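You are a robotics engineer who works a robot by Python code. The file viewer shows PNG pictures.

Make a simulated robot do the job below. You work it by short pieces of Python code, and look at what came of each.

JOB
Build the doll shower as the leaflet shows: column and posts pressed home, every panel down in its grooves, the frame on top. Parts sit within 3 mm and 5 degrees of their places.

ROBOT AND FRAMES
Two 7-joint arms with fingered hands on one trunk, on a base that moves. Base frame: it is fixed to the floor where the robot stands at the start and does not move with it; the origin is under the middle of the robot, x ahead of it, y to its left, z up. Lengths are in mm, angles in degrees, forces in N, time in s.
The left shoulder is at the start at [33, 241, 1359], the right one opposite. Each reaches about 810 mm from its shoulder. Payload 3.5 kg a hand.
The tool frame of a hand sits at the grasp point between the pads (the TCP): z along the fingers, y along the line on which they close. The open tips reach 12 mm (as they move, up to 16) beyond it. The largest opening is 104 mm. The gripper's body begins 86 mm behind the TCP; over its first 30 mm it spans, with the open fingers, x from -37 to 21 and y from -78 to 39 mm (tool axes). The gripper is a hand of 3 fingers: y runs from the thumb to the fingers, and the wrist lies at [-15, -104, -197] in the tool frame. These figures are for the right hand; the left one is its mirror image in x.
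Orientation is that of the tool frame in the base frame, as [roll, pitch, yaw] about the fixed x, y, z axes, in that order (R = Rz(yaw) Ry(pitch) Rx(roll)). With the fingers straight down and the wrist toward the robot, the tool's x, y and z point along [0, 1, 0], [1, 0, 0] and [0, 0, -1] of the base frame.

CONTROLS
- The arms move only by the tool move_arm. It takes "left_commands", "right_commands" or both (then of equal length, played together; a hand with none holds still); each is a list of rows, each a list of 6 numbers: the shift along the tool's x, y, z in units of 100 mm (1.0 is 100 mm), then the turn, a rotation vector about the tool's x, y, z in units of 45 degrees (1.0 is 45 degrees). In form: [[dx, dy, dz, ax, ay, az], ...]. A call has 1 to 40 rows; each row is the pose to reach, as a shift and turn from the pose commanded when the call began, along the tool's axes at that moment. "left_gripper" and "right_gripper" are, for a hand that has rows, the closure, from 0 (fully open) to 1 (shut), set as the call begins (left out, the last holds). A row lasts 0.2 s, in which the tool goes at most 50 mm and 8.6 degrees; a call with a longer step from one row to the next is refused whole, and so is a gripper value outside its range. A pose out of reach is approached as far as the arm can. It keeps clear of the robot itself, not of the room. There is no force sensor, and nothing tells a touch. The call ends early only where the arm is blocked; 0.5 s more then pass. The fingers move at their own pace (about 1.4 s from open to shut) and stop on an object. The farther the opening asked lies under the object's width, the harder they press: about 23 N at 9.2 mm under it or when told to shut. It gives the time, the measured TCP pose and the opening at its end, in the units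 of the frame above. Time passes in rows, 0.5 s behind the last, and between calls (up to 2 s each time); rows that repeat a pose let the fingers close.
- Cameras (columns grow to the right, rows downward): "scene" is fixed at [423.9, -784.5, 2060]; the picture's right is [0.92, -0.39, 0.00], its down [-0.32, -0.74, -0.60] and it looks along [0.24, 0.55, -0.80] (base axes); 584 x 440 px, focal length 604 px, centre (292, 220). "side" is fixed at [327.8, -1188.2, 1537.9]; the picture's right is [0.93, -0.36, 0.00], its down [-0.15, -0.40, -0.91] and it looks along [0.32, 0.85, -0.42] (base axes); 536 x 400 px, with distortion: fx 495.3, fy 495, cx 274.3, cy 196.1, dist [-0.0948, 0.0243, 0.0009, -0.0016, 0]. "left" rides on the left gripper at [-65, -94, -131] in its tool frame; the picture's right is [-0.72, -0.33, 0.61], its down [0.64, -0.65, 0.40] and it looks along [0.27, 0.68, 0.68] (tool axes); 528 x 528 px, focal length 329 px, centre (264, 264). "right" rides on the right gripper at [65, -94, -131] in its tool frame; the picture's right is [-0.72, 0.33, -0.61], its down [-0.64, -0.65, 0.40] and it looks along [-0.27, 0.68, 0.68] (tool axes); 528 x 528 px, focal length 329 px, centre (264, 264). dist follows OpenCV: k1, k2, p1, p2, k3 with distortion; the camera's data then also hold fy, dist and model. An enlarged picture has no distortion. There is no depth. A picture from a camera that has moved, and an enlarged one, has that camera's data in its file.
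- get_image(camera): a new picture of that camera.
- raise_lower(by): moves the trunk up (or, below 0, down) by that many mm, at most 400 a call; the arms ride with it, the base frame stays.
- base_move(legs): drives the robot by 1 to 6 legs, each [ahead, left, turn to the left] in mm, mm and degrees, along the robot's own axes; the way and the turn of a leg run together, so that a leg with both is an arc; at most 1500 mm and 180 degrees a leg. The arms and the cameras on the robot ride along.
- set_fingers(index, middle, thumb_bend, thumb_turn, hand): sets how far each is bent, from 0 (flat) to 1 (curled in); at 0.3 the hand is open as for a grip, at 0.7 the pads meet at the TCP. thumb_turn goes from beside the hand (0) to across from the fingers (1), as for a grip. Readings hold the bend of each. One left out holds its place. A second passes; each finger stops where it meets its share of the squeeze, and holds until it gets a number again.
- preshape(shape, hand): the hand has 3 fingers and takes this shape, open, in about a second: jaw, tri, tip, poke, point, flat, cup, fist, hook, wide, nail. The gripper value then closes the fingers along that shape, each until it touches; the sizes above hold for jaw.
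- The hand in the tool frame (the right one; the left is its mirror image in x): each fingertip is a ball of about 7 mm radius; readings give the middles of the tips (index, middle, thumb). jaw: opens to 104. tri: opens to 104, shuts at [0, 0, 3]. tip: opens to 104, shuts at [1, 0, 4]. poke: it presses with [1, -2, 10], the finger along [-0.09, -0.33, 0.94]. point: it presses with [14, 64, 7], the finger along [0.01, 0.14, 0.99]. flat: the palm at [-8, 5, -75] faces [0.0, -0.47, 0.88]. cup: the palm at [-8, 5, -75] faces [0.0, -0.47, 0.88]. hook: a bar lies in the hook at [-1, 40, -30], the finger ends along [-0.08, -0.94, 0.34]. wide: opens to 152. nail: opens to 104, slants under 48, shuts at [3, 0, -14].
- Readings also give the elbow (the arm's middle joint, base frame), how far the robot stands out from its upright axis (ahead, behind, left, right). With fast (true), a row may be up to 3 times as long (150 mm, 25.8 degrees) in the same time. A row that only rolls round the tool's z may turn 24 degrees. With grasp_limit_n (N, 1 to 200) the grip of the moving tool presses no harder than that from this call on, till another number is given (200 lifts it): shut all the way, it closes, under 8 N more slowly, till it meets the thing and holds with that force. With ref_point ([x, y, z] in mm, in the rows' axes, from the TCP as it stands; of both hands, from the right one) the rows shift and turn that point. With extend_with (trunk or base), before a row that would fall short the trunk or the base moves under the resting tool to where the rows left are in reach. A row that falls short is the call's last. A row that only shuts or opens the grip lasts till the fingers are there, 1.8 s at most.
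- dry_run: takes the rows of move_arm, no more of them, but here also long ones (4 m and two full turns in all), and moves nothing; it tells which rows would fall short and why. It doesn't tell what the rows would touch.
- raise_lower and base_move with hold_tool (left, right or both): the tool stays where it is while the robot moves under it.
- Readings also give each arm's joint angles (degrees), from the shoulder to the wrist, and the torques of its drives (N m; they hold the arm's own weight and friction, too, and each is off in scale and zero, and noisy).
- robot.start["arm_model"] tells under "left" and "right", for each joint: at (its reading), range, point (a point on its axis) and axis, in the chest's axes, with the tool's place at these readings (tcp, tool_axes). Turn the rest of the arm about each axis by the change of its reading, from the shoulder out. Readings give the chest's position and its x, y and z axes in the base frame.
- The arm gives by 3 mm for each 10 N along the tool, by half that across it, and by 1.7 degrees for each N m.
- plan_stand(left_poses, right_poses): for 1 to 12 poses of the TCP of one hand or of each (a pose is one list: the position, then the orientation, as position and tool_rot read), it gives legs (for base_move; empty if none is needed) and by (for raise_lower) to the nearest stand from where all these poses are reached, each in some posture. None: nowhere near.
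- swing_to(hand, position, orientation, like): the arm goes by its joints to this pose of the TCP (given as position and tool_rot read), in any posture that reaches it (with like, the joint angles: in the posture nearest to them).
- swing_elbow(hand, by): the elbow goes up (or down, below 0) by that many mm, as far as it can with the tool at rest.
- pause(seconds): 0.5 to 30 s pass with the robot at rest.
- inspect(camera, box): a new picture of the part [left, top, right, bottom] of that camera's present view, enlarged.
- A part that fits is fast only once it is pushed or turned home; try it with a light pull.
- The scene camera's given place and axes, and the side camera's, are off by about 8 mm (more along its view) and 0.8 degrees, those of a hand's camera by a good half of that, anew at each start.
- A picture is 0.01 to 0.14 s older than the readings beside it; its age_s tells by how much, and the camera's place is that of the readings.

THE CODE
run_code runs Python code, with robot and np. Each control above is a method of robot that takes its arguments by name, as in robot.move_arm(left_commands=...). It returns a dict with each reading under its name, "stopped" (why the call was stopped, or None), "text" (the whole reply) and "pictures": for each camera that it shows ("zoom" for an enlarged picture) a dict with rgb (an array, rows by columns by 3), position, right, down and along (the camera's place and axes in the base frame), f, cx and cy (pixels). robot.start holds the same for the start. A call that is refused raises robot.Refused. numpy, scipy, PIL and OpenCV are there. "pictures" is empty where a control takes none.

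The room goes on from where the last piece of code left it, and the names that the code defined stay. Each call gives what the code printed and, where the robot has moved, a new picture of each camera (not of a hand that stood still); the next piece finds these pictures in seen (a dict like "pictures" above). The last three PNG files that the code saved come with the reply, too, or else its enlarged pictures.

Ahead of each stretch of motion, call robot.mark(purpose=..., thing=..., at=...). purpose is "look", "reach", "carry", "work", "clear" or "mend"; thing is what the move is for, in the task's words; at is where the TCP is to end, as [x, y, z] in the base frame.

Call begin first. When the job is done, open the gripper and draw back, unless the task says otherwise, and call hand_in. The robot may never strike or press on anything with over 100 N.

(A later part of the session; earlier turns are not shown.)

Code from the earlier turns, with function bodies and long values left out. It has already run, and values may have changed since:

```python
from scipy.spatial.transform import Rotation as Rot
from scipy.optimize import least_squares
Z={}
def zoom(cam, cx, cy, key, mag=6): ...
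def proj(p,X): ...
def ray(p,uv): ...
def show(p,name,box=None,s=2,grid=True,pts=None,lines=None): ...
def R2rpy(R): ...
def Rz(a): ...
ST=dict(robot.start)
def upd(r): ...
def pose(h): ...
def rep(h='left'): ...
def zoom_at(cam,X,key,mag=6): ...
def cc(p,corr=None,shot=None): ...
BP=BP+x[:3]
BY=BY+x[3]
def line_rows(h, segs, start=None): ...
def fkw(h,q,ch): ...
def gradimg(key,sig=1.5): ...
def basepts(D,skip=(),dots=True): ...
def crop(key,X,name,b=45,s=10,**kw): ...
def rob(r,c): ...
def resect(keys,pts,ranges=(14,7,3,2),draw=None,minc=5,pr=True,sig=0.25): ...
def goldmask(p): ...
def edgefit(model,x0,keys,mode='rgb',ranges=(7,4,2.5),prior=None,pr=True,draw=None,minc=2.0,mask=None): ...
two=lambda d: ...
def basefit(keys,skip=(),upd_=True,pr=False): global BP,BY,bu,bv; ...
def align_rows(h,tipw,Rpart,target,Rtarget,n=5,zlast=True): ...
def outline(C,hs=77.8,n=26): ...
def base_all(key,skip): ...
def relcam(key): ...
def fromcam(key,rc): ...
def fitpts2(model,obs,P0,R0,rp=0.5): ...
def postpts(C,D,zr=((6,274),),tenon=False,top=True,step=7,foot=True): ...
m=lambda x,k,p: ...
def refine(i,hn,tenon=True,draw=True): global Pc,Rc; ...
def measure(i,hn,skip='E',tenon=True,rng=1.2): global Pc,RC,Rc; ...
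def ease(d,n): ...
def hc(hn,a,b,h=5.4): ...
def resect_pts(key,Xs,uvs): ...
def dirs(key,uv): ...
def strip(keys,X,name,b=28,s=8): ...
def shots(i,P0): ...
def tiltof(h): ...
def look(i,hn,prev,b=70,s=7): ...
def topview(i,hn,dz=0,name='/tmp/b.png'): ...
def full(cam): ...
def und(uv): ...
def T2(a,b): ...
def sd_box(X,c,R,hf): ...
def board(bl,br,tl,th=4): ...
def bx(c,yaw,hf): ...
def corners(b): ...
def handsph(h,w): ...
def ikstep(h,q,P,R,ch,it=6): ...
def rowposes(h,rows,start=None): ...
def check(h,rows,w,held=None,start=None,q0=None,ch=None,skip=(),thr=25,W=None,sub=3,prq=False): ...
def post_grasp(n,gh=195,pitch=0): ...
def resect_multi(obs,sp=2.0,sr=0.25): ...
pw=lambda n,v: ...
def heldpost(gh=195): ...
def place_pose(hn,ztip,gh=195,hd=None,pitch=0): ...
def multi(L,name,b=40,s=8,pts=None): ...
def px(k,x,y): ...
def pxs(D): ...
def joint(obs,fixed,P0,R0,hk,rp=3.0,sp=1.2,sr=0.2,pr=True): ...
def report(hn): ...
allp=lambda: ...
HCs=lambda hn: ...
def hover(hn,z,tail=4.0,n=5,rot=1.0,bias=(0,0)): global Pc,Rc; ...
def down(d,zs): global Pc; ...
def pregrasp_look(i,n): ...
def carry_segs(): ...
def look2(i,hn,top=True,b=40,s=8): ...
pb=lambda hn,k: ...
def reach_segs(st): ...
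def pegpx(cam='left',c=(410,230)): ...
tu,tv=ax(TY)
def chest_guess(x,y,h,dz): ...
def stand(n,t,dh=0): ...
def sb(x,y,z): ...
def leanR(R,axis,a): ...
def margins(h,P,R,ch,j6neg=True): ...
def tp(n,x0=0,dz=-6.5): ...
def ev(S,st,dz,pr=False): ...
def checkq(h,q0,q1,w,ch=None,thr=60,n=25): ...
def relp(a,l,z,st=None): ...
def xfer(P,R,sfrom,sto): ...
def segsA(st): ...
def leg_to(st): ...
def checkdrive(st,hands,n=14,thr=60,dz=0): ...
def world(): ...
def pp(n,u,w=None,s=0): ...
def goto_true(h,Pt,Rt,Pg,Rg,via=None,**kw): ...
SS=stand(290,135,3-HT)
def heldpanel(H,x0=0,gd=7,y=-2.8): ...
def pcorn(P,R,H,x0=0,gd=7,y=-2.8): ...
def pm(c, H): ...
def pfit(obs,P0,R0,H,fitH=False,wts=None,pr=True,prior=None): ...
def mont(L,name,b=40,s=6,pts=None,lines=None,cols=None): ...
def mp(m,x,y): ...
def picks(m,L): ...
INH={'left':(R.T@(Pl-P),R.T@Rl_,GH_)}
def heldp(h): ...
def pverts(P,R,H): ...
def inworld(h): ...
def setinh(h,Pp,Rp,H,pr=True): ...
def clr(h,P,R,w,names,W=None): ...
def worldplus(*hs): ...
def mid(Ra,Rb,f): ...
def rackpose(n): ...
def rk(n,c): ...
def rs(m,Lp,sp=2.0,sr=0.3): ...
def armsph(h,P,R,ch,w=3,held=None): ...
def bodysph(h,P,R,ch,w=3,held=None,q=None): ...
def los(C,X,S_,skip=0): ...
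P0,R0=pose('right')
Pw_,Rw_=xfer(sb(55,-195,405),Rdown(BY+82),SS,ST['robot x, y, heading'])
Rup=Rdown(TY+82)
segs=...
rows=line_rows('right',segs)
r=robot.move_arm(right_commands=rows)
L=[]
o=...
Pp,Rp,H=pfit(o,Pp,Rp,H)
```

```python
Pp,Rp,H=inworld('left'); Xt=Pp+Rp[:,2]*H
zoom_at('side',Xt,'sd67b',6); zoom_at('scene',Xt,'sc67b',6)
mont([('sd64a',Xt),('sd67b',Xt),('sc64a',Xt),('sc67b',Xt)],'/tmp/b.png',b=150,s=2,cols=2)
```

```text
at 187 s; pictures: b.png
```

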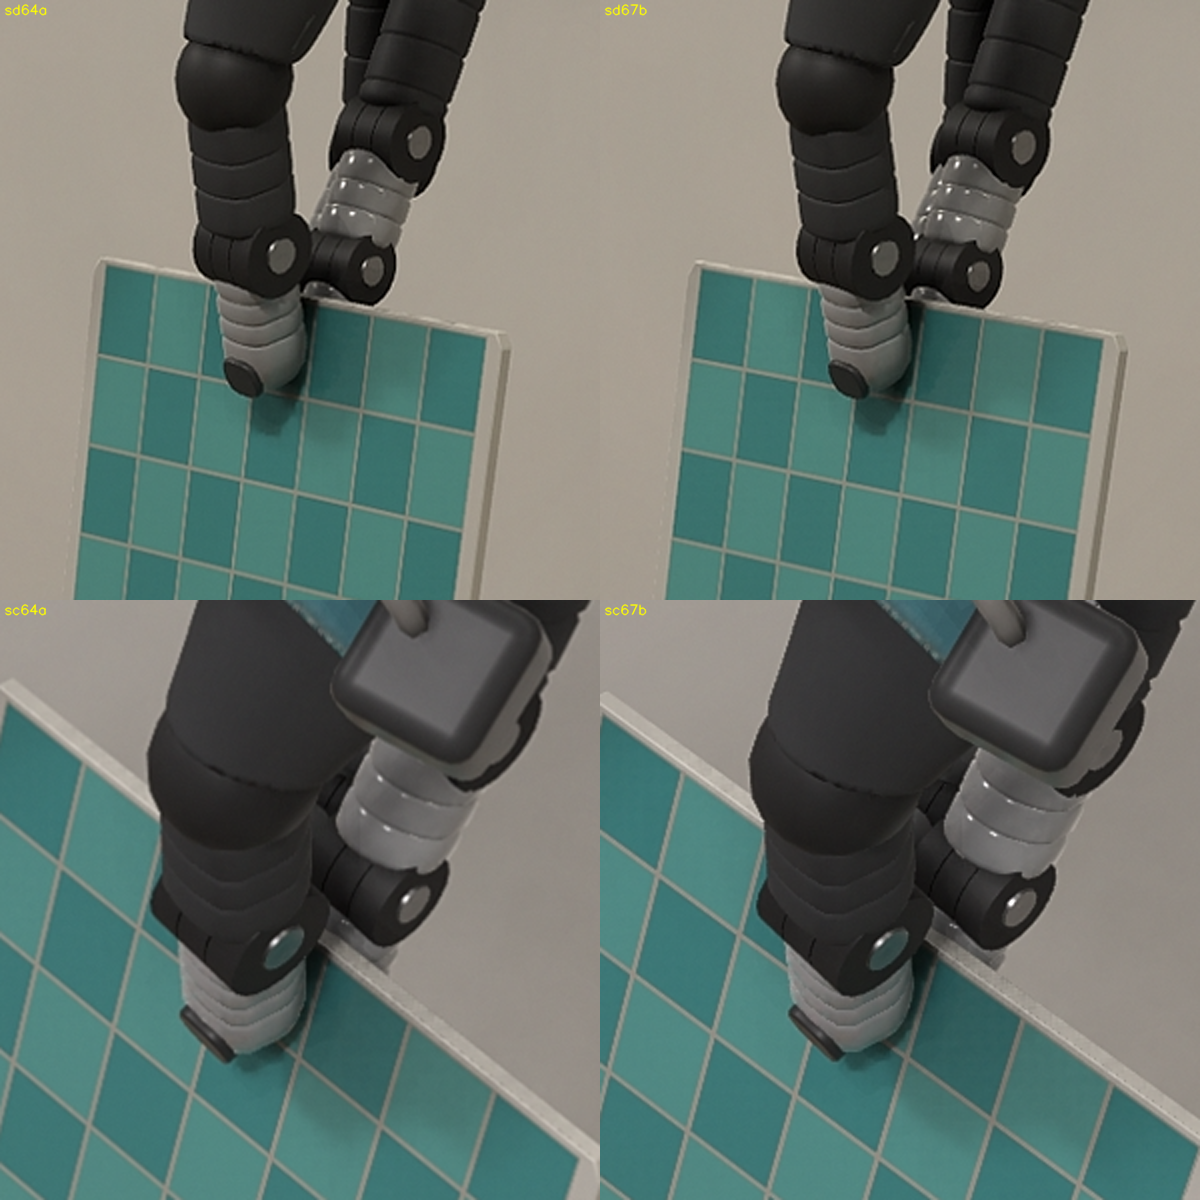

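```python
robot.mark(purpose='carry',thing='green back panel and first pink side panel',at=[float(v) for v in np.round(sb(62,0,590))])
r=robot.base_move(legs=[[float(v) for v in leg_to(SS)]]); upd(r); rep('left'); rep('right'); print(SS)
Z['r68']=full('right'); Z['l68']=full('left')
```

```text
t 190.6 left [810.2, 373.1, 1391.2] [-180.0, -0.2, 98.1] w 0.0 
  q [142.1, 12.8, -101.7, 48.4, 100.4, -90.5, 38.4] tq [13.17, 0.25, 3.96, -2.12, -0.54, 0.68, 0.1] elbow [501.8, 495.0, 1442.8] 
  tips [[-5.7, 4.3, 4.4], [10.1, 5.8, 1.6], [-1.1, -8.9, 2.7]] base [241.5, 199.3, 3.0] chest [283.7, 204.6, 1232.7] [0.1068, 0.0067, 0.9943]
t 190.6 right [790.8, 182.2, 1206.4] [-179.9, 0.0, 168.5] w 2.1 
  q [92.8, 13.7, -43.9, 68.7, 84.2, -96.7, -23.1] tq [14.21, 1.38, 4.64, 2.69, 0.29, 0.54, -0.03] elbow [616.5, -73.5, 1234.0] 
  tips [[6.7, 4.7, 4.0], [-11.3, 6.0, 3.6], [0.1, -8.6, 1.9]] base [241.5, 199.3, 3.0] chest [283.7, 204.6, 1232.7] [0.1068, 0.0067, 0.9943]
(np.float64(244.89391746469153), np.float64(205.79594065189144), np.float64(3.0))
at 191 s; pictures: scene, right, left, side
```

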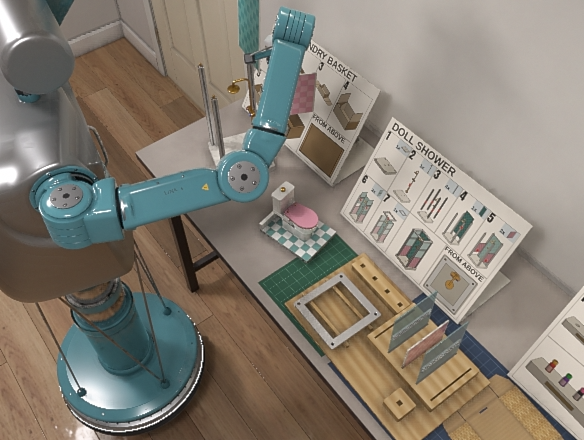

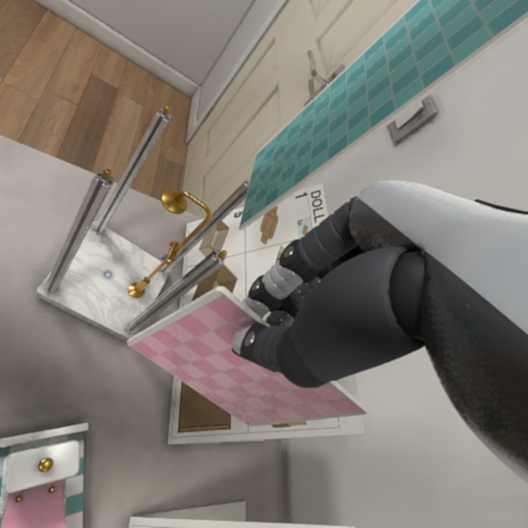

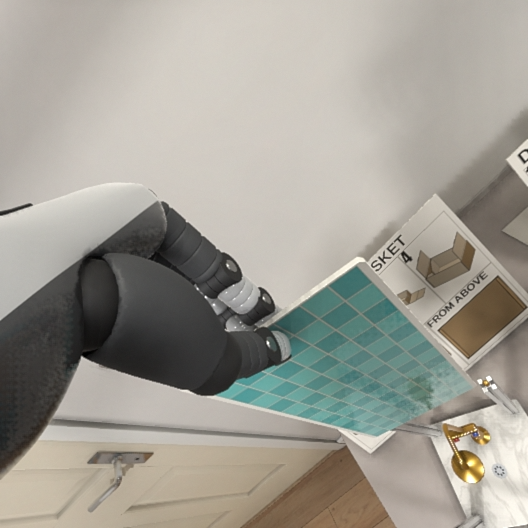

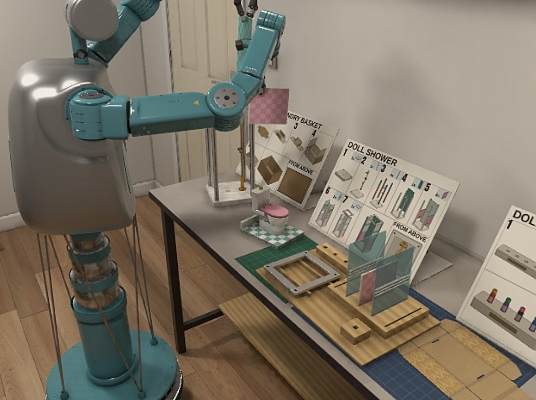

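```python
PXY={'A':(-64,64),'B':(64,64),'C':(64,-64),'D':(-64,-64)}
ZT=279.8
def postlines_(n,z=ZT):
    cx,cy=PXY[n]; sx=-np.sign(cx); sy=-np.sign(cy); g=2.05
    pts=[(-7,-7),(7,-7),(7,-g),(3.5,-g),(3.5,g),(7,g),(7,7),(g,7),(g,3.5),(-g,3.5),(-g,7),(-7,7)]
    Q=[sb(cx+sx*a,cy+sy*b,z) for a,b in pts]
    return [(Q[i],Q[(i+1)%len(Q)]) for i in range(len(Q))]+[(sb(cx,cy,z),sb(cx,cy,291.5))]
PL=sum([postlines_(n) for n in 'ABCD'],[])
def plines(P,R,H):
    out=[]
    for sy in(-1,1):
        ring=[(-1,sy,'b','s'),(-1,sy,'b','e'),(1,sy,'b','e'),(1,sy,'b','s'),(1,sy,'t','s'),(1,sy,'t','e'),(-1,sy,'t','e'),(-1,sy,'t','s')]
        Q=[P+R@pm(c,H) for c in ring]; out+=[(Q[i],Q[(i+1)%8]) for i in range(8)]
    return out
Pp,Rp,H=inworld('left')
L=[]
for k,X in [('r68B',sb(64,62,295)),('r68C',sb(64,-62,297)),('r68A',sb(-64,64,283)),('r68D',sb(-64,-64,283))]: zoom_at('right',X,k); L.append((k,X))
for k,X in [('l68B',sb(60,62,295)),('l68C',sb(60,-62,295))]: zoom_at('left',X,k); L.append((k,X))
mont(L,'/tmp/a.png',b=200,s=1.5 if 0 else 1,cols=3,lines=PL+plines(Pp,Rp,H))
mont(L,'/tmp/b.png',b=150,s=2,cols=3)
```

```text
at 191 s; pictures: a.png, b.png
```

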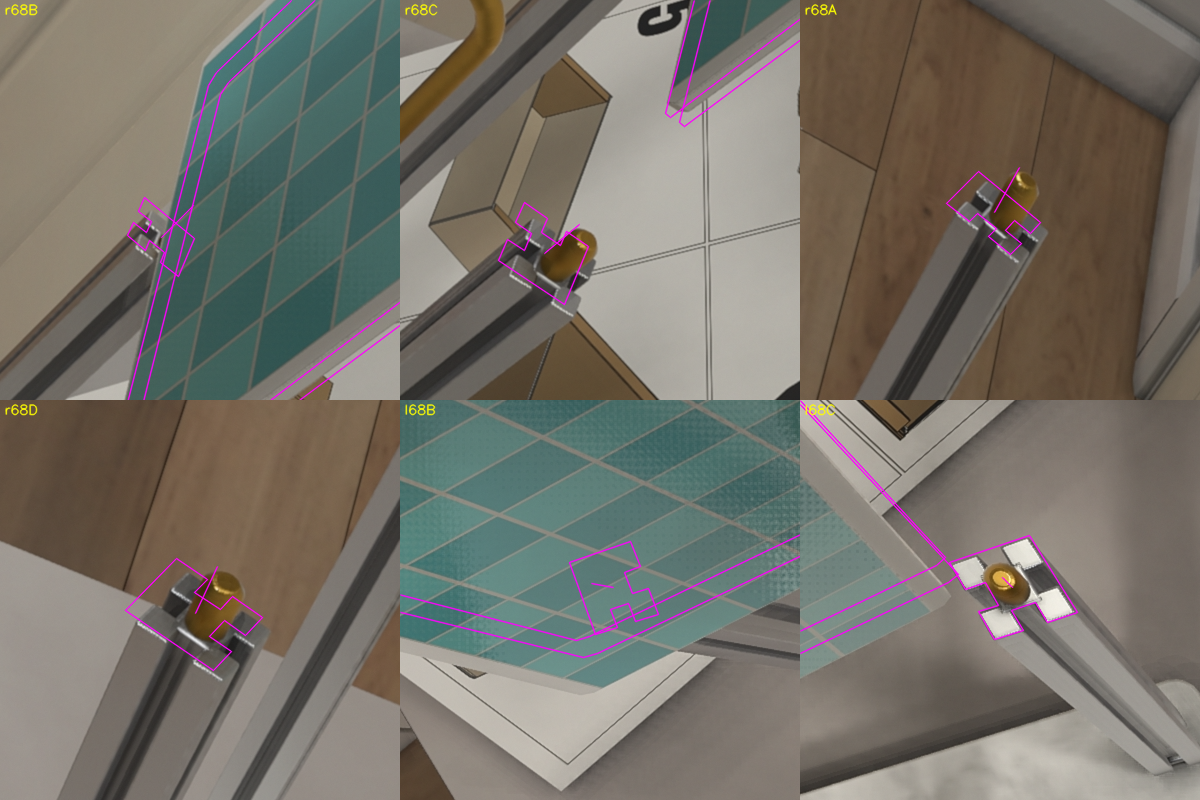

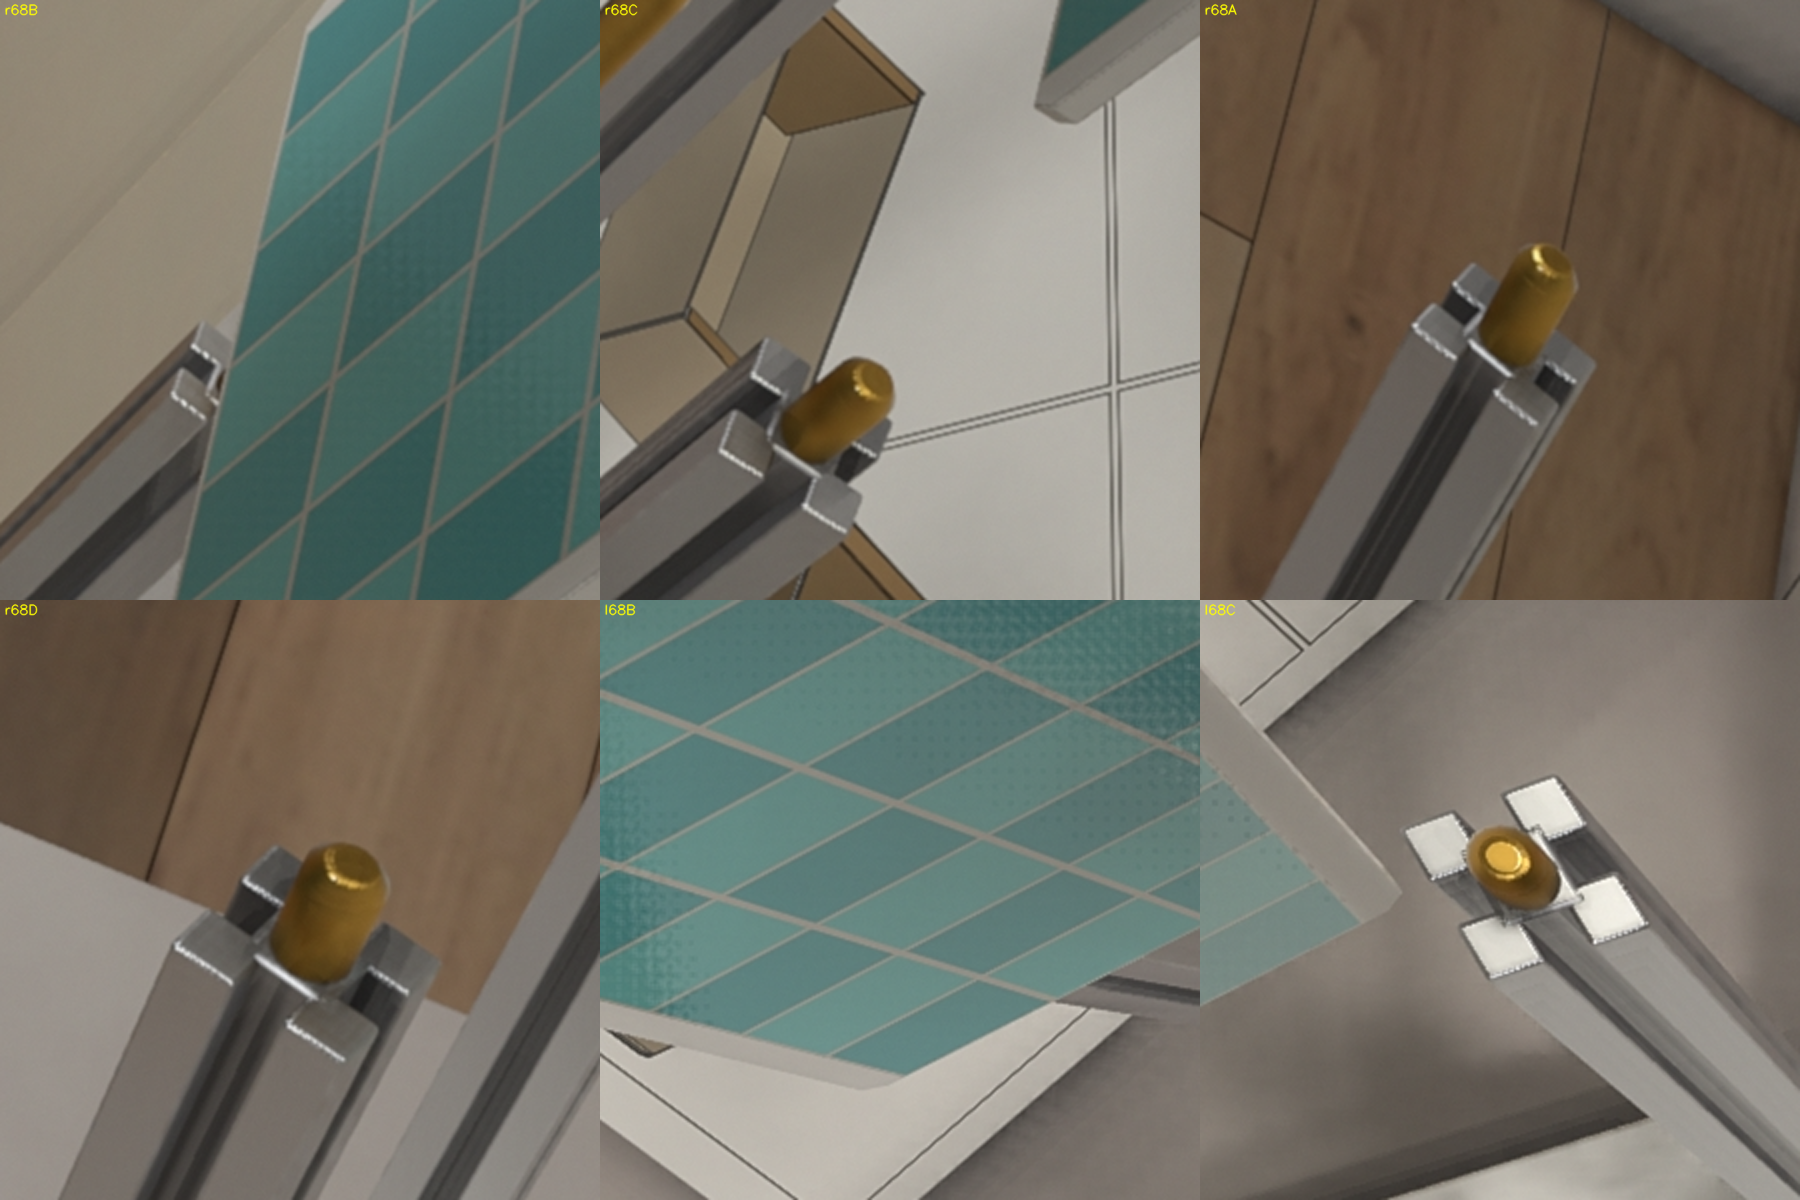

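```python
G_=2.1
def pt(n,a,b,z=ZT): cx,cy=PXY[n]; return sb(cx+a,cy+b,z)
fx68=picks('b',[(pt('A',-7,-7),1413,328),(pt('A',-G_,-7),1455,357),(pt('A',G_,-7),1494,393),(pt('A',7,-7),1537,425),(pt('A',-7,7),1472,262),(pt('A',7,7),1596,361),
(pt('D',-7,-7),174,946),(pt('D',-G_,-7),234,985),(pt('D',G_,-7),287,1022),(pt('D',7,-7),346,1062),(pt('D',-7,7),277,846),(pt('D',7,7),439,963),
(pt('C',-7,-7),719,452),(pt('C',-G_,-7),763,478),(pt('C',G_,-7),802,506),(pt('C',7,-7),847,534),(pt('C',-7,7),767,337),
(pt('B',-7,-7),170,398),(pt('B',-G_,-7),205,419),(pt('B',-7,7),201,322),
(pt('C',-7,7),1492,980),(pt('C',-7,-7),1649,924),(pt('C',7,-7),1557,775),(pt('C',7,7),1404,830),(pt('C',-G_,7),1460,927),(pt('C',G_,7),1435,882),(pt('C',-7,G_),1543,961),(pt('C',-7,-G_),1594,944)])
zoom('left',361,260,'l68t')
L=[mp('b',310,30),mp('b',1055,110),mp('b',1390,890),mp('b',875,1085),('l68t',(264,264))]
mont(L[:4],'/tmp/a.png',b=28,s=8,cols=4)
mont(L[4:],'/tmp/c.png',b=75,s=3)
```

```text
at 191 s; pictures: a.png, c.png
```

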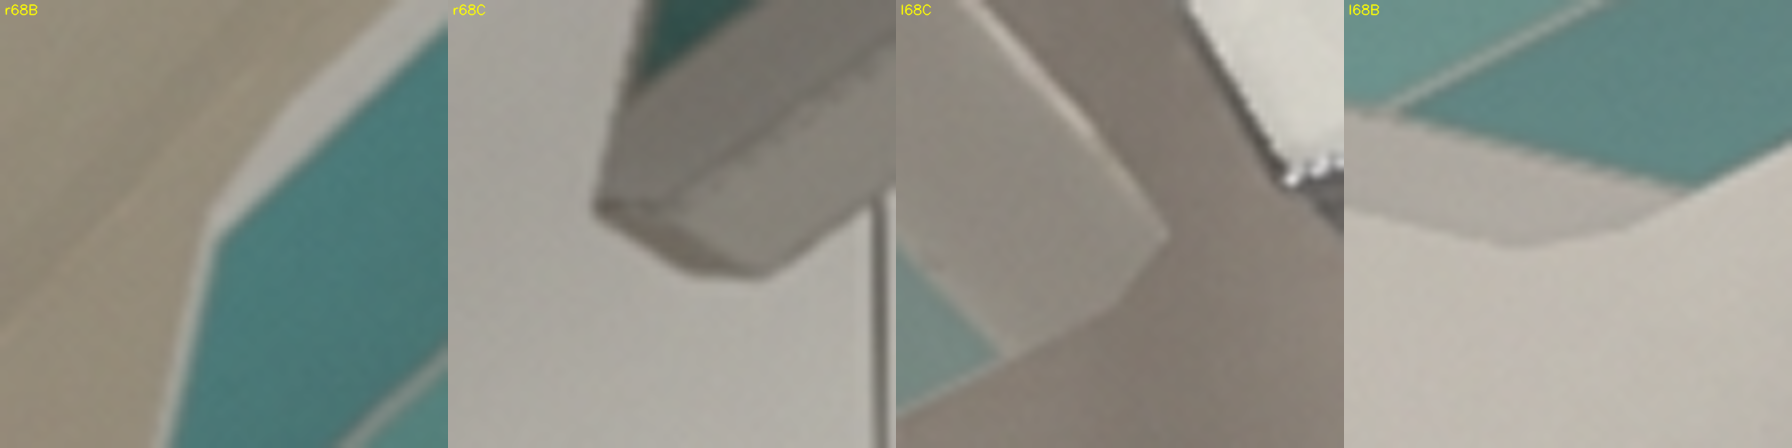

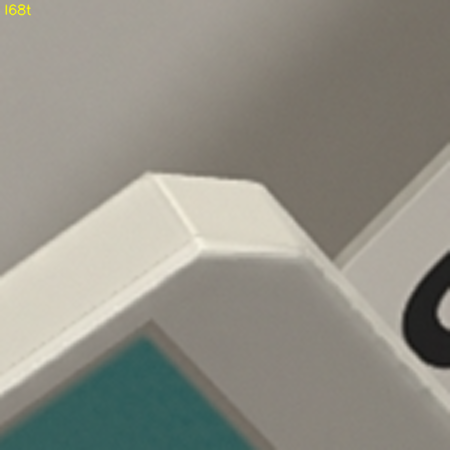

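```python
RB_=Rz(BY)
def tos(X): return RB_.T@(np.array(X)-BP)
CAMD={}
def jfit(obs,fixed,P0,R0,H,sp=3.0,sr=0.3,pr=True,prior=None,edges=(),sig=0.15,camprior=None):
    keys=sorted(set([k for k,_,_ in obs]+[k for k,_,_ in fixed]+[k for k,_,_ in edges]))
    base={k:cc(Z[k]) for k in keys}; cams=sorted(set(Z[k]['cam'] for k in keys))
    def cam(k,x):
        i=cams.index(Z[k]['cam']); d=x[6+6*i:12+6*i]; p=dict(base[k]); Q=Rot.from_rotvec(np.radians(d[3:])).as_matrix()
        p['position']=p['position']+d[:3]
        for a in('right','down','along'): p[a]=Q@p[a]
        return p
    def un(x): return P0+x[:3], Rot.from_rotvec(np.radians(x[3:6])).as_matrix()@R0
    def mod(c): return pm(c,H) if isinstance(c[2],str) else np.array(c,float)
    def f(x):
        P,R=un(x); o=[]; C={k:cam(k,x) for k in keys}
        for k,c,uv in obs:
            X=P+R@mod(c); p=C[k]; o+=list((np.ravel(proj(p,X))-uv)*np.linalg.norm(X-p['position'])/p['f'])
        for k,X,uv in fixed:
            p=C[k]; o+=list((np.ravel(proj(p,X))-uv)*np.linalg.norm(X-p['position'])/p['f'])
        for k,(c1,c2),uv in edges:
            p=C[k]; A=P+R@mod(c1); B=P+R@mod(c2); C0,d=ray(p,uv); n=np.cross(B-A,d); o.append((A-C0)@n/np.linalg.norm(n))
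        for i,c in enumerate(cams):
            d=x[6+6*i:12+6*i]; s1,s2=(sp,sr) if c in('left','right') else (1.5,0.05)
            if camprior and c in camprior: d=d-camprior[c][0]; s1,s2=camprior[c][1:]
            o+=list(d[:3]*sig/s1)+list(d[3:]*sig/s2)
        o+=list(x[:6]*0.001)
        if prior is not None: o+=list(prior(P,R))
        return np.array(o)
    s=least_squares(f,np.zeros(6+6*len(cams))); P,R=un(s.x)
    for i,c in enumerate(cams): CAMD[c]=s.x[6+6*i:12+6*i].copy()
    global LASTC; LASTC={k:cam(k,s.x) for k in keys}
    if pr:
        n=2*len(obs); m=n+2*len(fixed)
        print('panel res',np.round(s.fun[:n].reshape(-1,2),1).tolist()); 
        fr=s.fun[n:m].reshape(-1,2); print('fixed rms %.2f'%np.sqrt((fr**2).mean()),[(i,np.round(v,1).tolist()) for i,v in enumerate(fr) if np.abs(v).max()>0.3],'edges',np.round(s.fun[m:m+len(edges)],2))
        for c in cams: print(' cam',c,np.round(CAMD[c],2))
    return P,R
def preport(P,R,H):
    for sx in(-1,1): print('  corner',sx,'bottom',np.round(tos(P+R@np.array([sx*60,0,0.])),2),'top',np.round(tos(P+R@np.array([sx*60,0,H])),2))
    print('  up',np.round(np.degrees(RB_.T@R[:,2])[:2],2),'yaw',round(float(np.degrees(np.arctan2(*(RB_.T@R[:,0])[[1,0]]))),2))
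o68=picks('a',[((1,1,'b','e'),211,212),((1,1,'b','s'),288,103),((-1,1,'b','e'),592,208),((-1,-1,'b','e'),690,277),((-1,-1,'b','s'),766,280),((-1,1,'b','s'),665,207),((-1,1,'b','s'),1169,234),((-1,1,'b','e'),1120,300),((1,1,'b','e'),1622,232),((1,1,'b','s'),1522,246)])
o68+=picks('c',[((-1,1,'t','e'),199,250),((-1,1,'t','s'),305,252),((-1,-1,'t','e'),150,171),((-1,-1,'t','s'),263,181)])
Pp,Rp,H=inworld('left')
print(ray(cc(Z['r68B']),(1,1)))
Pp,Rp=jfit(o68,fx68,Pp,Rp,H); preport(Pp,Rp,H)
zoom('right',480,30,'r68e'); zoom('right',410,30,'r68f')
show(Z['r68e'],'/tmp/a.png',s=2,grid=False)
```

```text
(array([ 710.82,  101.94, 1338.96]), array([ 0.07,  0.82, -0.57]))
panel res [[0.2, -0.1], [-0.2, 0.1], [0.2, -0.3], [0.6, -0.2], [-0.1, 0.4], [-0.4, 0.3], [0.3, 0.2], [-0.4, 0.2], [0.2, -0.3], [0.0, 0.2], [0.2, 0.2], [0.1, -0.1], [0.0, 0.2], [-0.3, -0.4]]
fixed rms 0.29 [(0, [-0.4, -0.3]), (1, [0.0, 0.5]), (3, [0.2, 0.4]), (10, [-0.3, -0.5]), (11, [0.5, -0.4]), (12, [-0.3, -0.3]), (15, [0.0, 0.4]), (16, [-0.0, -0.4]), (17, [-0.2, -0.5]), (18, [-0.1, 0.4]), (19, [0.1, -0.4]), (21, [0.6, 0.3]), (22, [0.2, -0.4]), (23, [-0.5, -0.3]), (25, [-0.5, -0.2]), (26, [0.4, 0.1])] edges []
 cam left [-6.29  0.67 -0.53 -0.05 -0.82 -0.27]
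 cam right [-3.75  1.52 -1.56  0.12 -0.32  0.  ]
  corner -1 bottom [ 59.2  -57.3  320.28] top [ 68.96 -62.89 597.35]
  corner 1 bottom [ 42.94  61.56 323.25] top [ 52.7   55.96 600.32]
  up [ 2.02 -1.16] yaw 97.79
at 191 s; pictures: a.png
```

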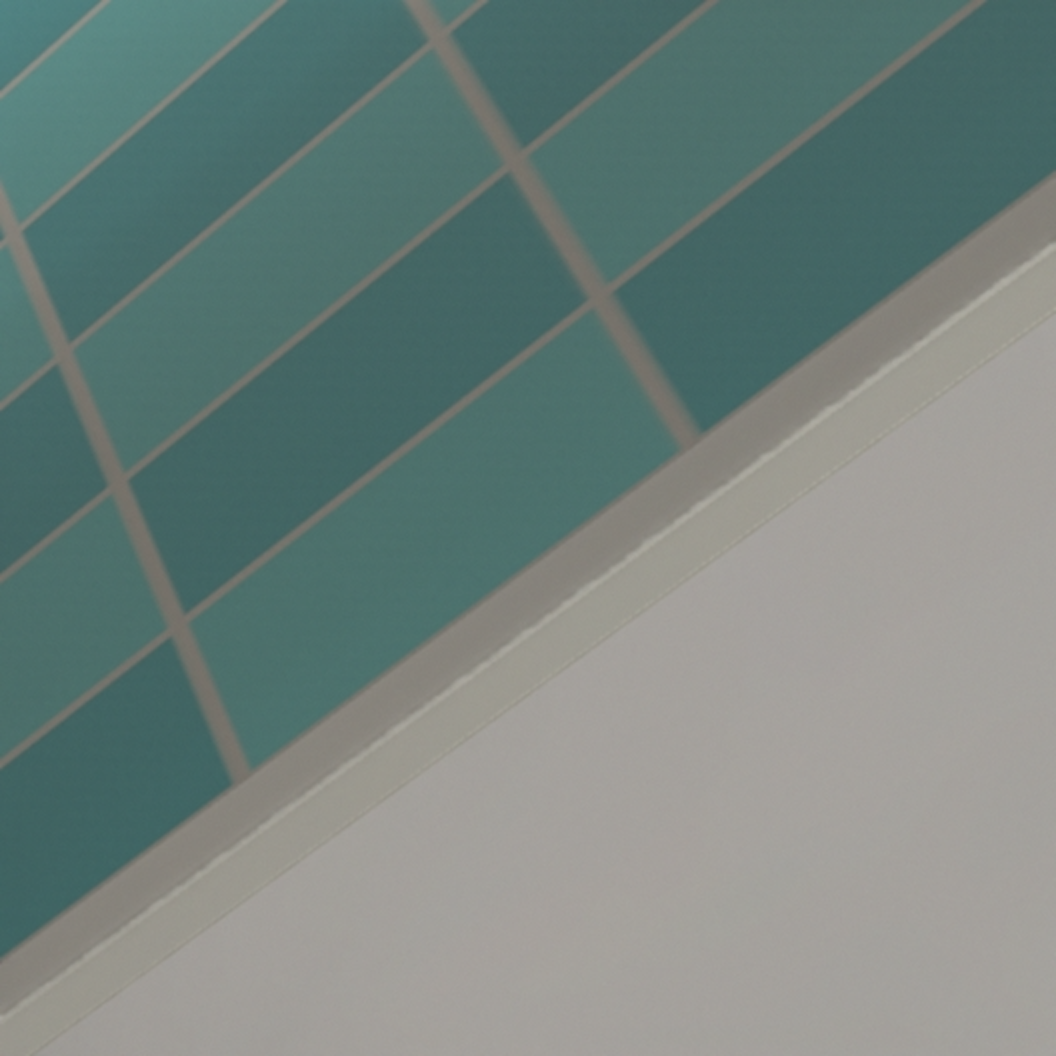

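```python
ed68=[('r68e',((-1,-1,'b','s'),(-1,-1,'t','s')),(528,155.5)),('r68e',((-1,-1,'b','s'),(-1,-1,'t','s')),(56,527)),('r68e',((-1,1,'b','s'),(-1,1,'t','s')),(528,120)),('r68e',((-1,1,'b','s'),(-1,1,'t','s')),(0,510))]
def ptab(X):
    s=tos(X); n=min(PXY,key=lambda n:np.hypot(*(s[:2]-PXY[n]))); return n,s[0]-PXY[n][0],s[1]-PXY[n][1]
def remap(fx,A,G):
    out=[]
    for k,X,uv in fx:
        n,a,b=ptab(X); f=lambda v: np.sign(v)*(A if abs(v)>5 else G)
        out.append((k,pt(n,f(a),f(b)),uv))
    return out
CH=[2.0,1.5,60.0,0.0]
def pm(c,H):
    sx,sy,tb_,es=c; ch,th,hw,ins=CH
    x=sx*(hw-ch if es=='e' else hw); z=ins if es=='e' else ins+ch
    return np.array([x,sy*th,z if tb_=='b' else H-z],float)
import io,contextlib
def cost(A,G,ch,th):
    CH[0]=ch;CH[1]=th
    fx=remap(fx68,A,G); P,R=jfit(o68,fx,Pp,Rp,H,pr=False,edges=ed68)
    e=[]
    for k,c,uv in o68: X=P+R@pm(c,H); p=LASTC[k]; e+=list((np.ravel(proj(p,X))-uv)*np.linalg.norm(X-p['position'])/p['f'])
    for k,X,uv in fx: p=LASTC[k]; e+=list((np.ravel(proj(p,X))-uv)*np.linalg.norm(X-p['position'])/p['f'])
    return np.array(e)
s=least_squares(lambda x:cost(*x),[7,2.1,2,1.5],diff_step=0.01,max_nfev=6); print(s.x,np.sqrt((s.fun**2).mean()))
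A_,G_,CH[0],CH[1]=s.x
fx68=remap(fx68,A_,G_)
Pp,Rp=jfit(o68,fx68,Pp,Rp,H,edges=ed68); preport(Pp,Rp,H)
```

```text
[6.75 2.13 2.   1.22] 0.19861046614626812
panel res [[0.2, -0.1], [-0.1, 0.1], [0.5, -0.1], [0.4, -0.2], [-0.2, 0.4], [-0.1, 0.6], [0.3, 0.3], [-0.3, 0.2], [0.2, -0.2], [-0.1, 0.2], [0.0, 0.0], [-0.1, -0.3], [0.1, 0.4], [-0.2, -0.2]]
fixed rms 0.16 [(1, [0.0, 0.3]), (11, [-0.0, -0.4]), (17, [0.0, -0.5])] edges [-0.41  1.82 -0.61 -0.47]
 cam left [-1.94  0.47  0.04 -0.07 -0.28 -0.07]
 cam right [-3.97  1.69 -1.34  0.09 -0.36 -0.02]
  corner -1 bottom [ 59.28 -57.39 320.43] top [ 71.87 -62.68 597.39]
  corner 1 bottom [ 42.67  61.42 323.46] top [ 55.27  56.13 600.42]
  up [ 2.6  -1.09] yaw 97.96
at 191 s; pictures: none, as the robot has not moved
```

```python
def relrows(h,steps,about=None):
    P,R=pose(h); about=P if about is None else about; rows=[]
    for d,rv in steps:
        Q=Rot.from_rotvec(np.radians(rv)).as_matrix(); Pn=about+Q@(P-about)+d; Rn=Q@R
        rows.append([float(v) for v in list(R.T@(Pn-P)/100)+list(np.degrees(Rot.from_matrix(R.T@Rn).as_rotvec())/45)])
    return rows
def smooth(n): t=np.arange(1,n+1)/n; return 3*t**2-2*t**3
def step(h,d,rv=(0,0,0),about=None,n=4,lead=None,hold=0,run=True,**kw):
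    # d, rv in shower axes; lead: sideways part and turn finish after this share of the rows
    d=np.array(d,float); rv=np.array(rv,float); t=np.arange(1,n+1)/n; S_=lambda u:3*u**2-2*u**3
    a=S_(np.minimum(t/(lead or 1),1)); b=0.5*S_(t)+0.5*t
    st=[(RB_@np.array([d[0]*i,d[1]*i,d[2]*j]),RB_@rv*i) for i,j in zip(a,b)]; st+=st[-1:]*hold
    rows=relrows(h,st,about)
    if not run: return rows
    P0=pose(h)[0]; r=robot.move_arm(**{h+'_commands':rows},**kw); upd(r)
    print('t',ST['clock'],'moved',np.round(RB_.T@(pose(h)[0]-P0),1),'tips',ST[h+'_fingertips'],'w',ST[h+'_gripper_width'])
    return rows
b=tos(Pp); print(b)
robot.mark(purpose='carry',thing='green back panel',at=[float(v) for v in np.round(sb(64,0,269))])
Pold,Rold=pose('left')
step('left',(64-b[0],0-b[1],298.5-b[2]),(0,0,-8.0),about=Pp,n=7,lead=0.8)
def predict(h,Pp,Rp,Pold,Rold):
    P,R=pose(h); Q=R@Rold.T; return P+Q@(Pp-Pold),Q@Rp
Pp,Rp=predict('left',Pp,Rp,Pold,Rold); preport(Pp,Rp,H)
def shoot(i,XB,XC,cams=('right','left')):
    L=[]
    for c in cams:
        for n,X in (('B',XB),('C',XC)):
            k='%s%d%s'%(c[0] if c in('left','right') else c[:2],i,n); zoom_at(c,X,k); L.append((k,X))
    return L
L=shoot(69,sb(64,61,289),sb(64,-61,289))
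mont(L,'/tmp/a.png',b=80,s=5,cols=2)
```

```text
[ 50.98   2.02 321.94]
t 192.2 moved [ 12.8  -6.3 -21.8] tips [[-5.7, 4.3, 4.4], [10.7, 6.9, 3.7], [-1.1, -8.9, 2.7]] w 0.0
  corner -1 bottom [ 65.09 -60.9  298.33] top [ 76.47 -69.34 575.27]
  corner 1 bottom [ 64.76  59.04 302.  ] top [ 76.14  50.6  578.93]
  up [ 2.35 -1.74] yaw 90.16
at 192 s; pictures: scene, left, side, a.png
```

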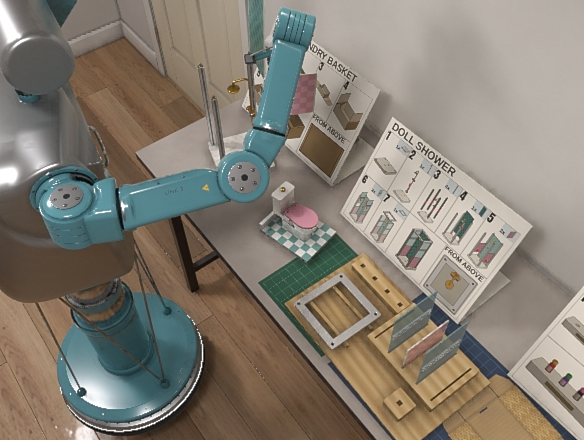

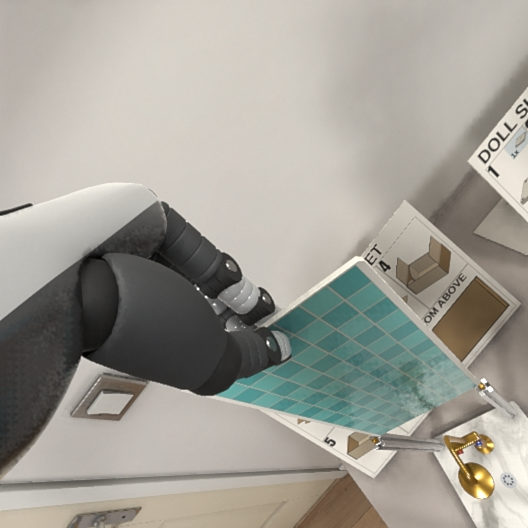

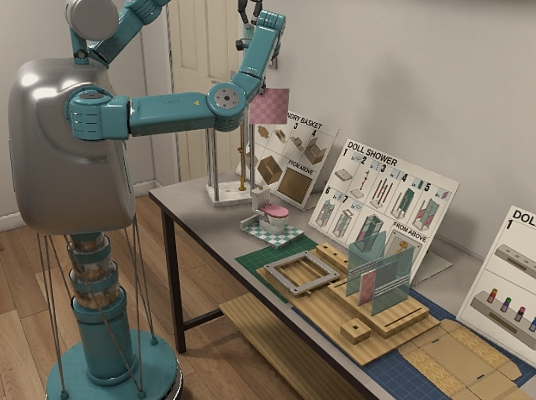

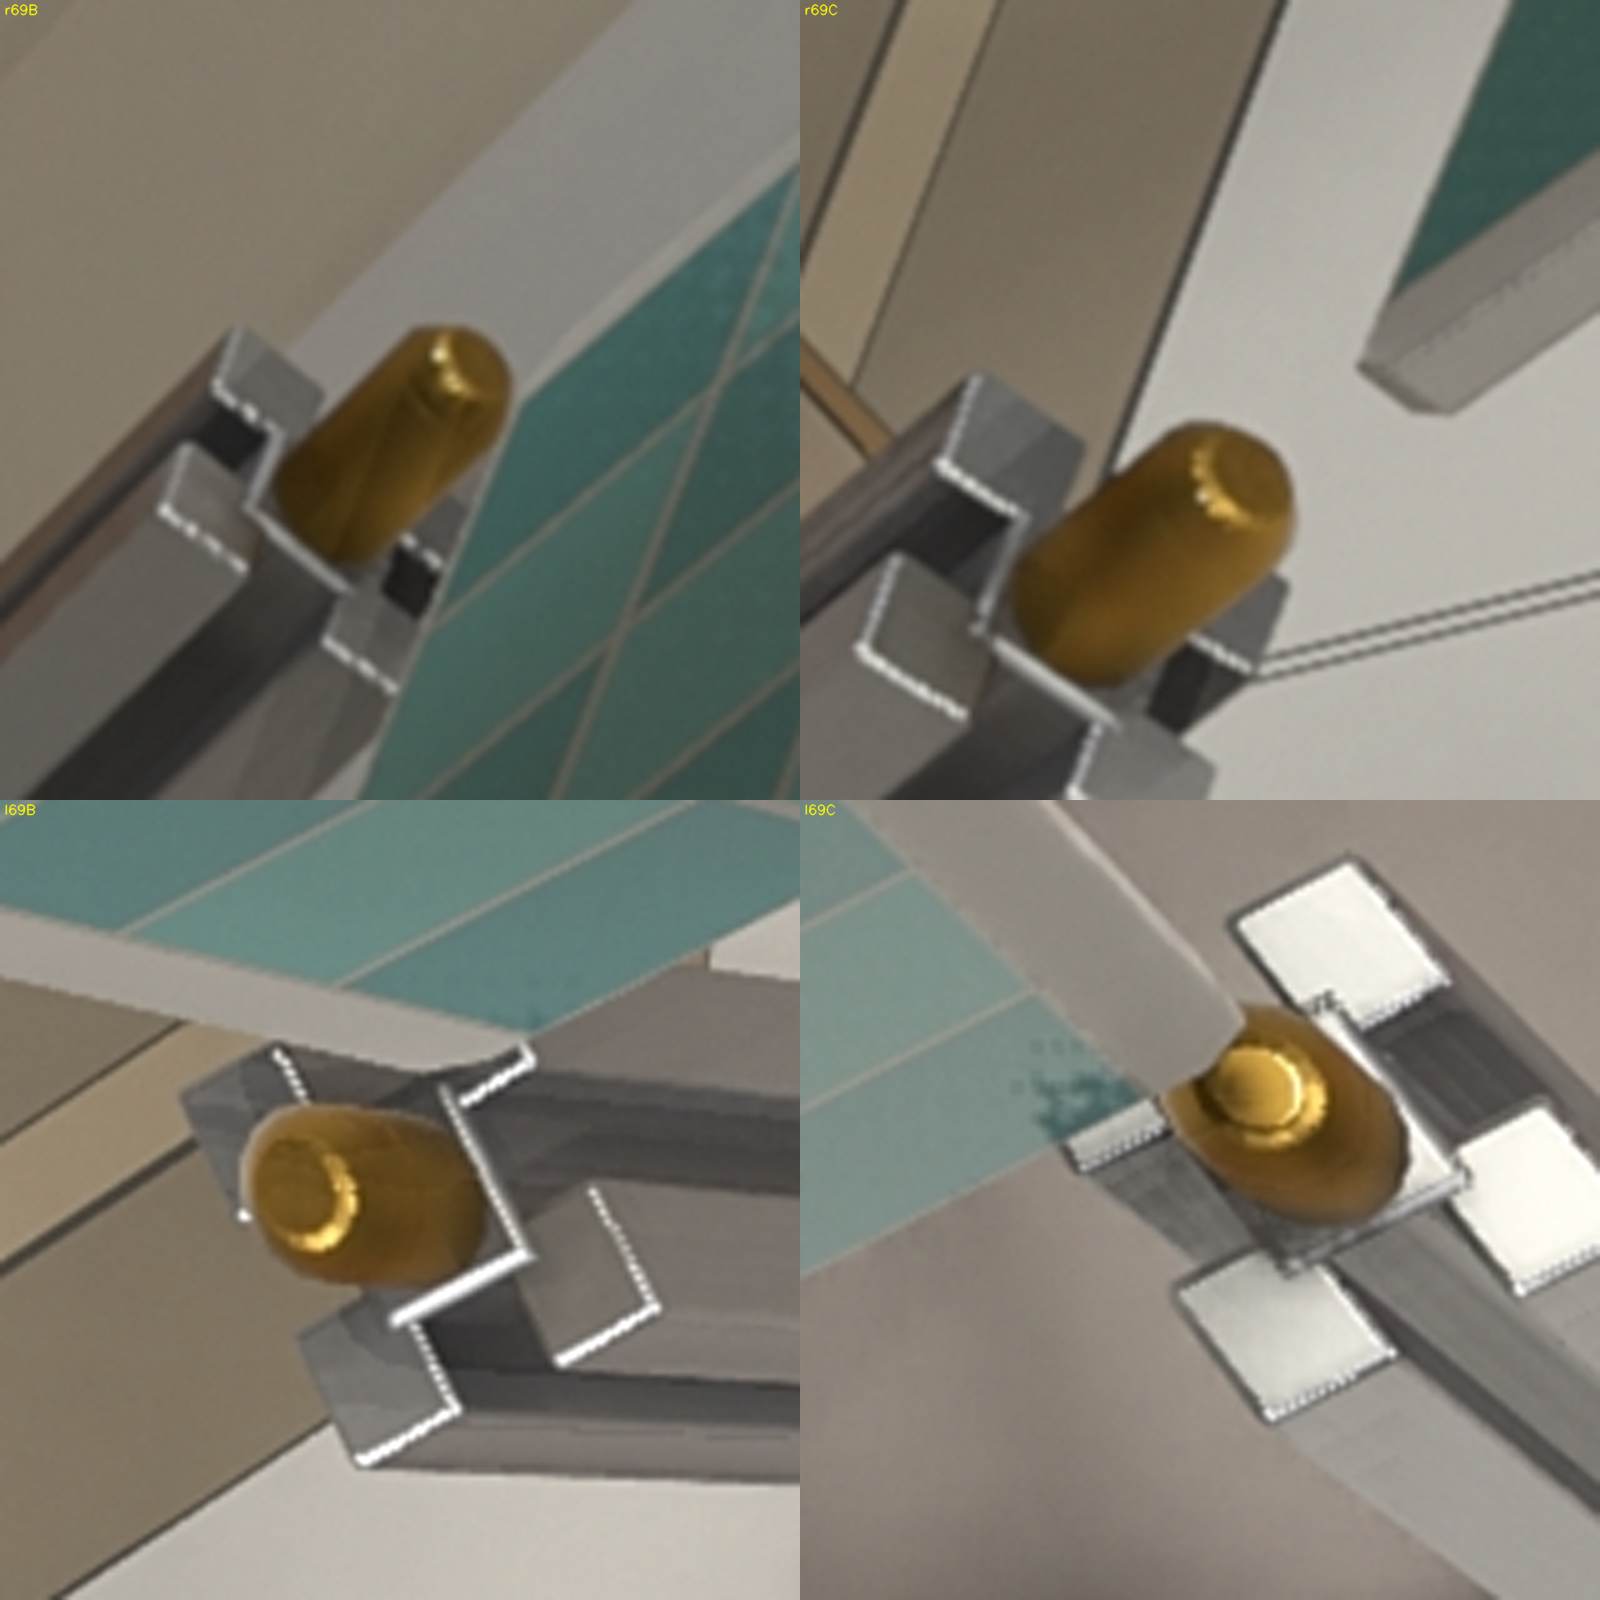

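```python
def fxp(m,L):
    out=[]
    for n,a,b,x,y in L:
        f=lambda v: np.sign(v)*(A_ if abs(v)>5 else G_); k,uv=mp(m,x,y); out.append((k,pt(n,f(a),f(b)),uv))
    return out
def upprior(R0,s=0.5,sig=0.15): return lambda P,R: np.degrees(R[:,2]-R0[:,2])[:2]*sig/s
def cprior(sp=1.5,sr=0.15): return {c:(CAMD[c].copy(),sp,sr) for c in CAMD if c in('left','right')}
fx=fxp('a',[('B',-7,-7,160,511),('B',-2,-7,246,571),('B',2,-7,323,642),('B',-7,7,237,323),('B',-7,-2,188,443),('B',-7,2,213,385),
('C',-7,-7,856,650),('C',-2,-7,966,717),('C',-7,-2,897,551),('C',-7,2,937,464),('C',-7,7,977,370),('C',7,2,1256,672),
('B',-7,7,360,1467),('B',-7,-7,660,1308),('B',7,7,178,1095),('B',-7,2,459,1409),('B',-7,-2,558,1364),('B',-2,7,298,1337),('B',-2,-7,592,1186),('B',2,-7,534,1064),
('C',-7,7,1271,1422),('C',-2,7,1174,1295),('C',-7,2,1397,1355),('C',-7,-2,1520,1297),('C',2,7,1080,1174),('C',7,-7,1350,852),('C',7,-2,1227,918),('C',2,-7,1452,985),('C',-2,-7,1540,1098)])
o=picks('a',[((1,1,'b','e'),517,400),((1,1,'b','s'),565,338),((-1,1,'b','e'),1357,367),((-1,-1,'b','e'),1415,410),((-1,-1,'b','s'),1455,414),((1,1,'b','e'),487,1058),((1,1,'b','s'),428,1072),((-1,1,'b','s'),1246,1020),((-1,1,'b','e'),1213,1068)])
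Pp,Rp=jfit(o,fx,Pp,Rp,H,prior=upprior(Rp),camprior=cprior()); preport(Pp,Rp,H)
```

```text
panel res [[0.1, -0.1], [-0.1, 0.2], [0.3, -0.1], [0.3, -0.1], [-0.5, 0.3], [0.1, 0.0], [-0.3, 0.2], [0.4, 0.1], [-0.2, -0.2]]
fixed rms 0.13 [] edges []
 cam left [-3.13  1.47 -1.16 -0.06 -0.2  -0.17]
 cam right [-3.09  0.07 -1.69  0.17 -0.29 -0.06]
  corner -1 bottom [ 65.06 -65.64 298.43] top [ 77.09 -67.42 575.47]
  corner 1 bottom [ 64.76  54.36 299.22] top [ 76.79  52.57 576.25]
  up [ 2.49 -0.37] yaw 90.14
at 192 s; pictures: none, as the robot has not moved
```

```python
L=shoot(70,sb(64,61,289),sb(64,-61,289))
mont(L,'/tmp/a.png',b=80,s=3,cols=4)
mont([(k.replace('70','69'),X) for k,X in L],'/tmp/b.png',b=80,s=3,cols=4)
```

```text
at 192 s; pictures: a.png, b.png
```

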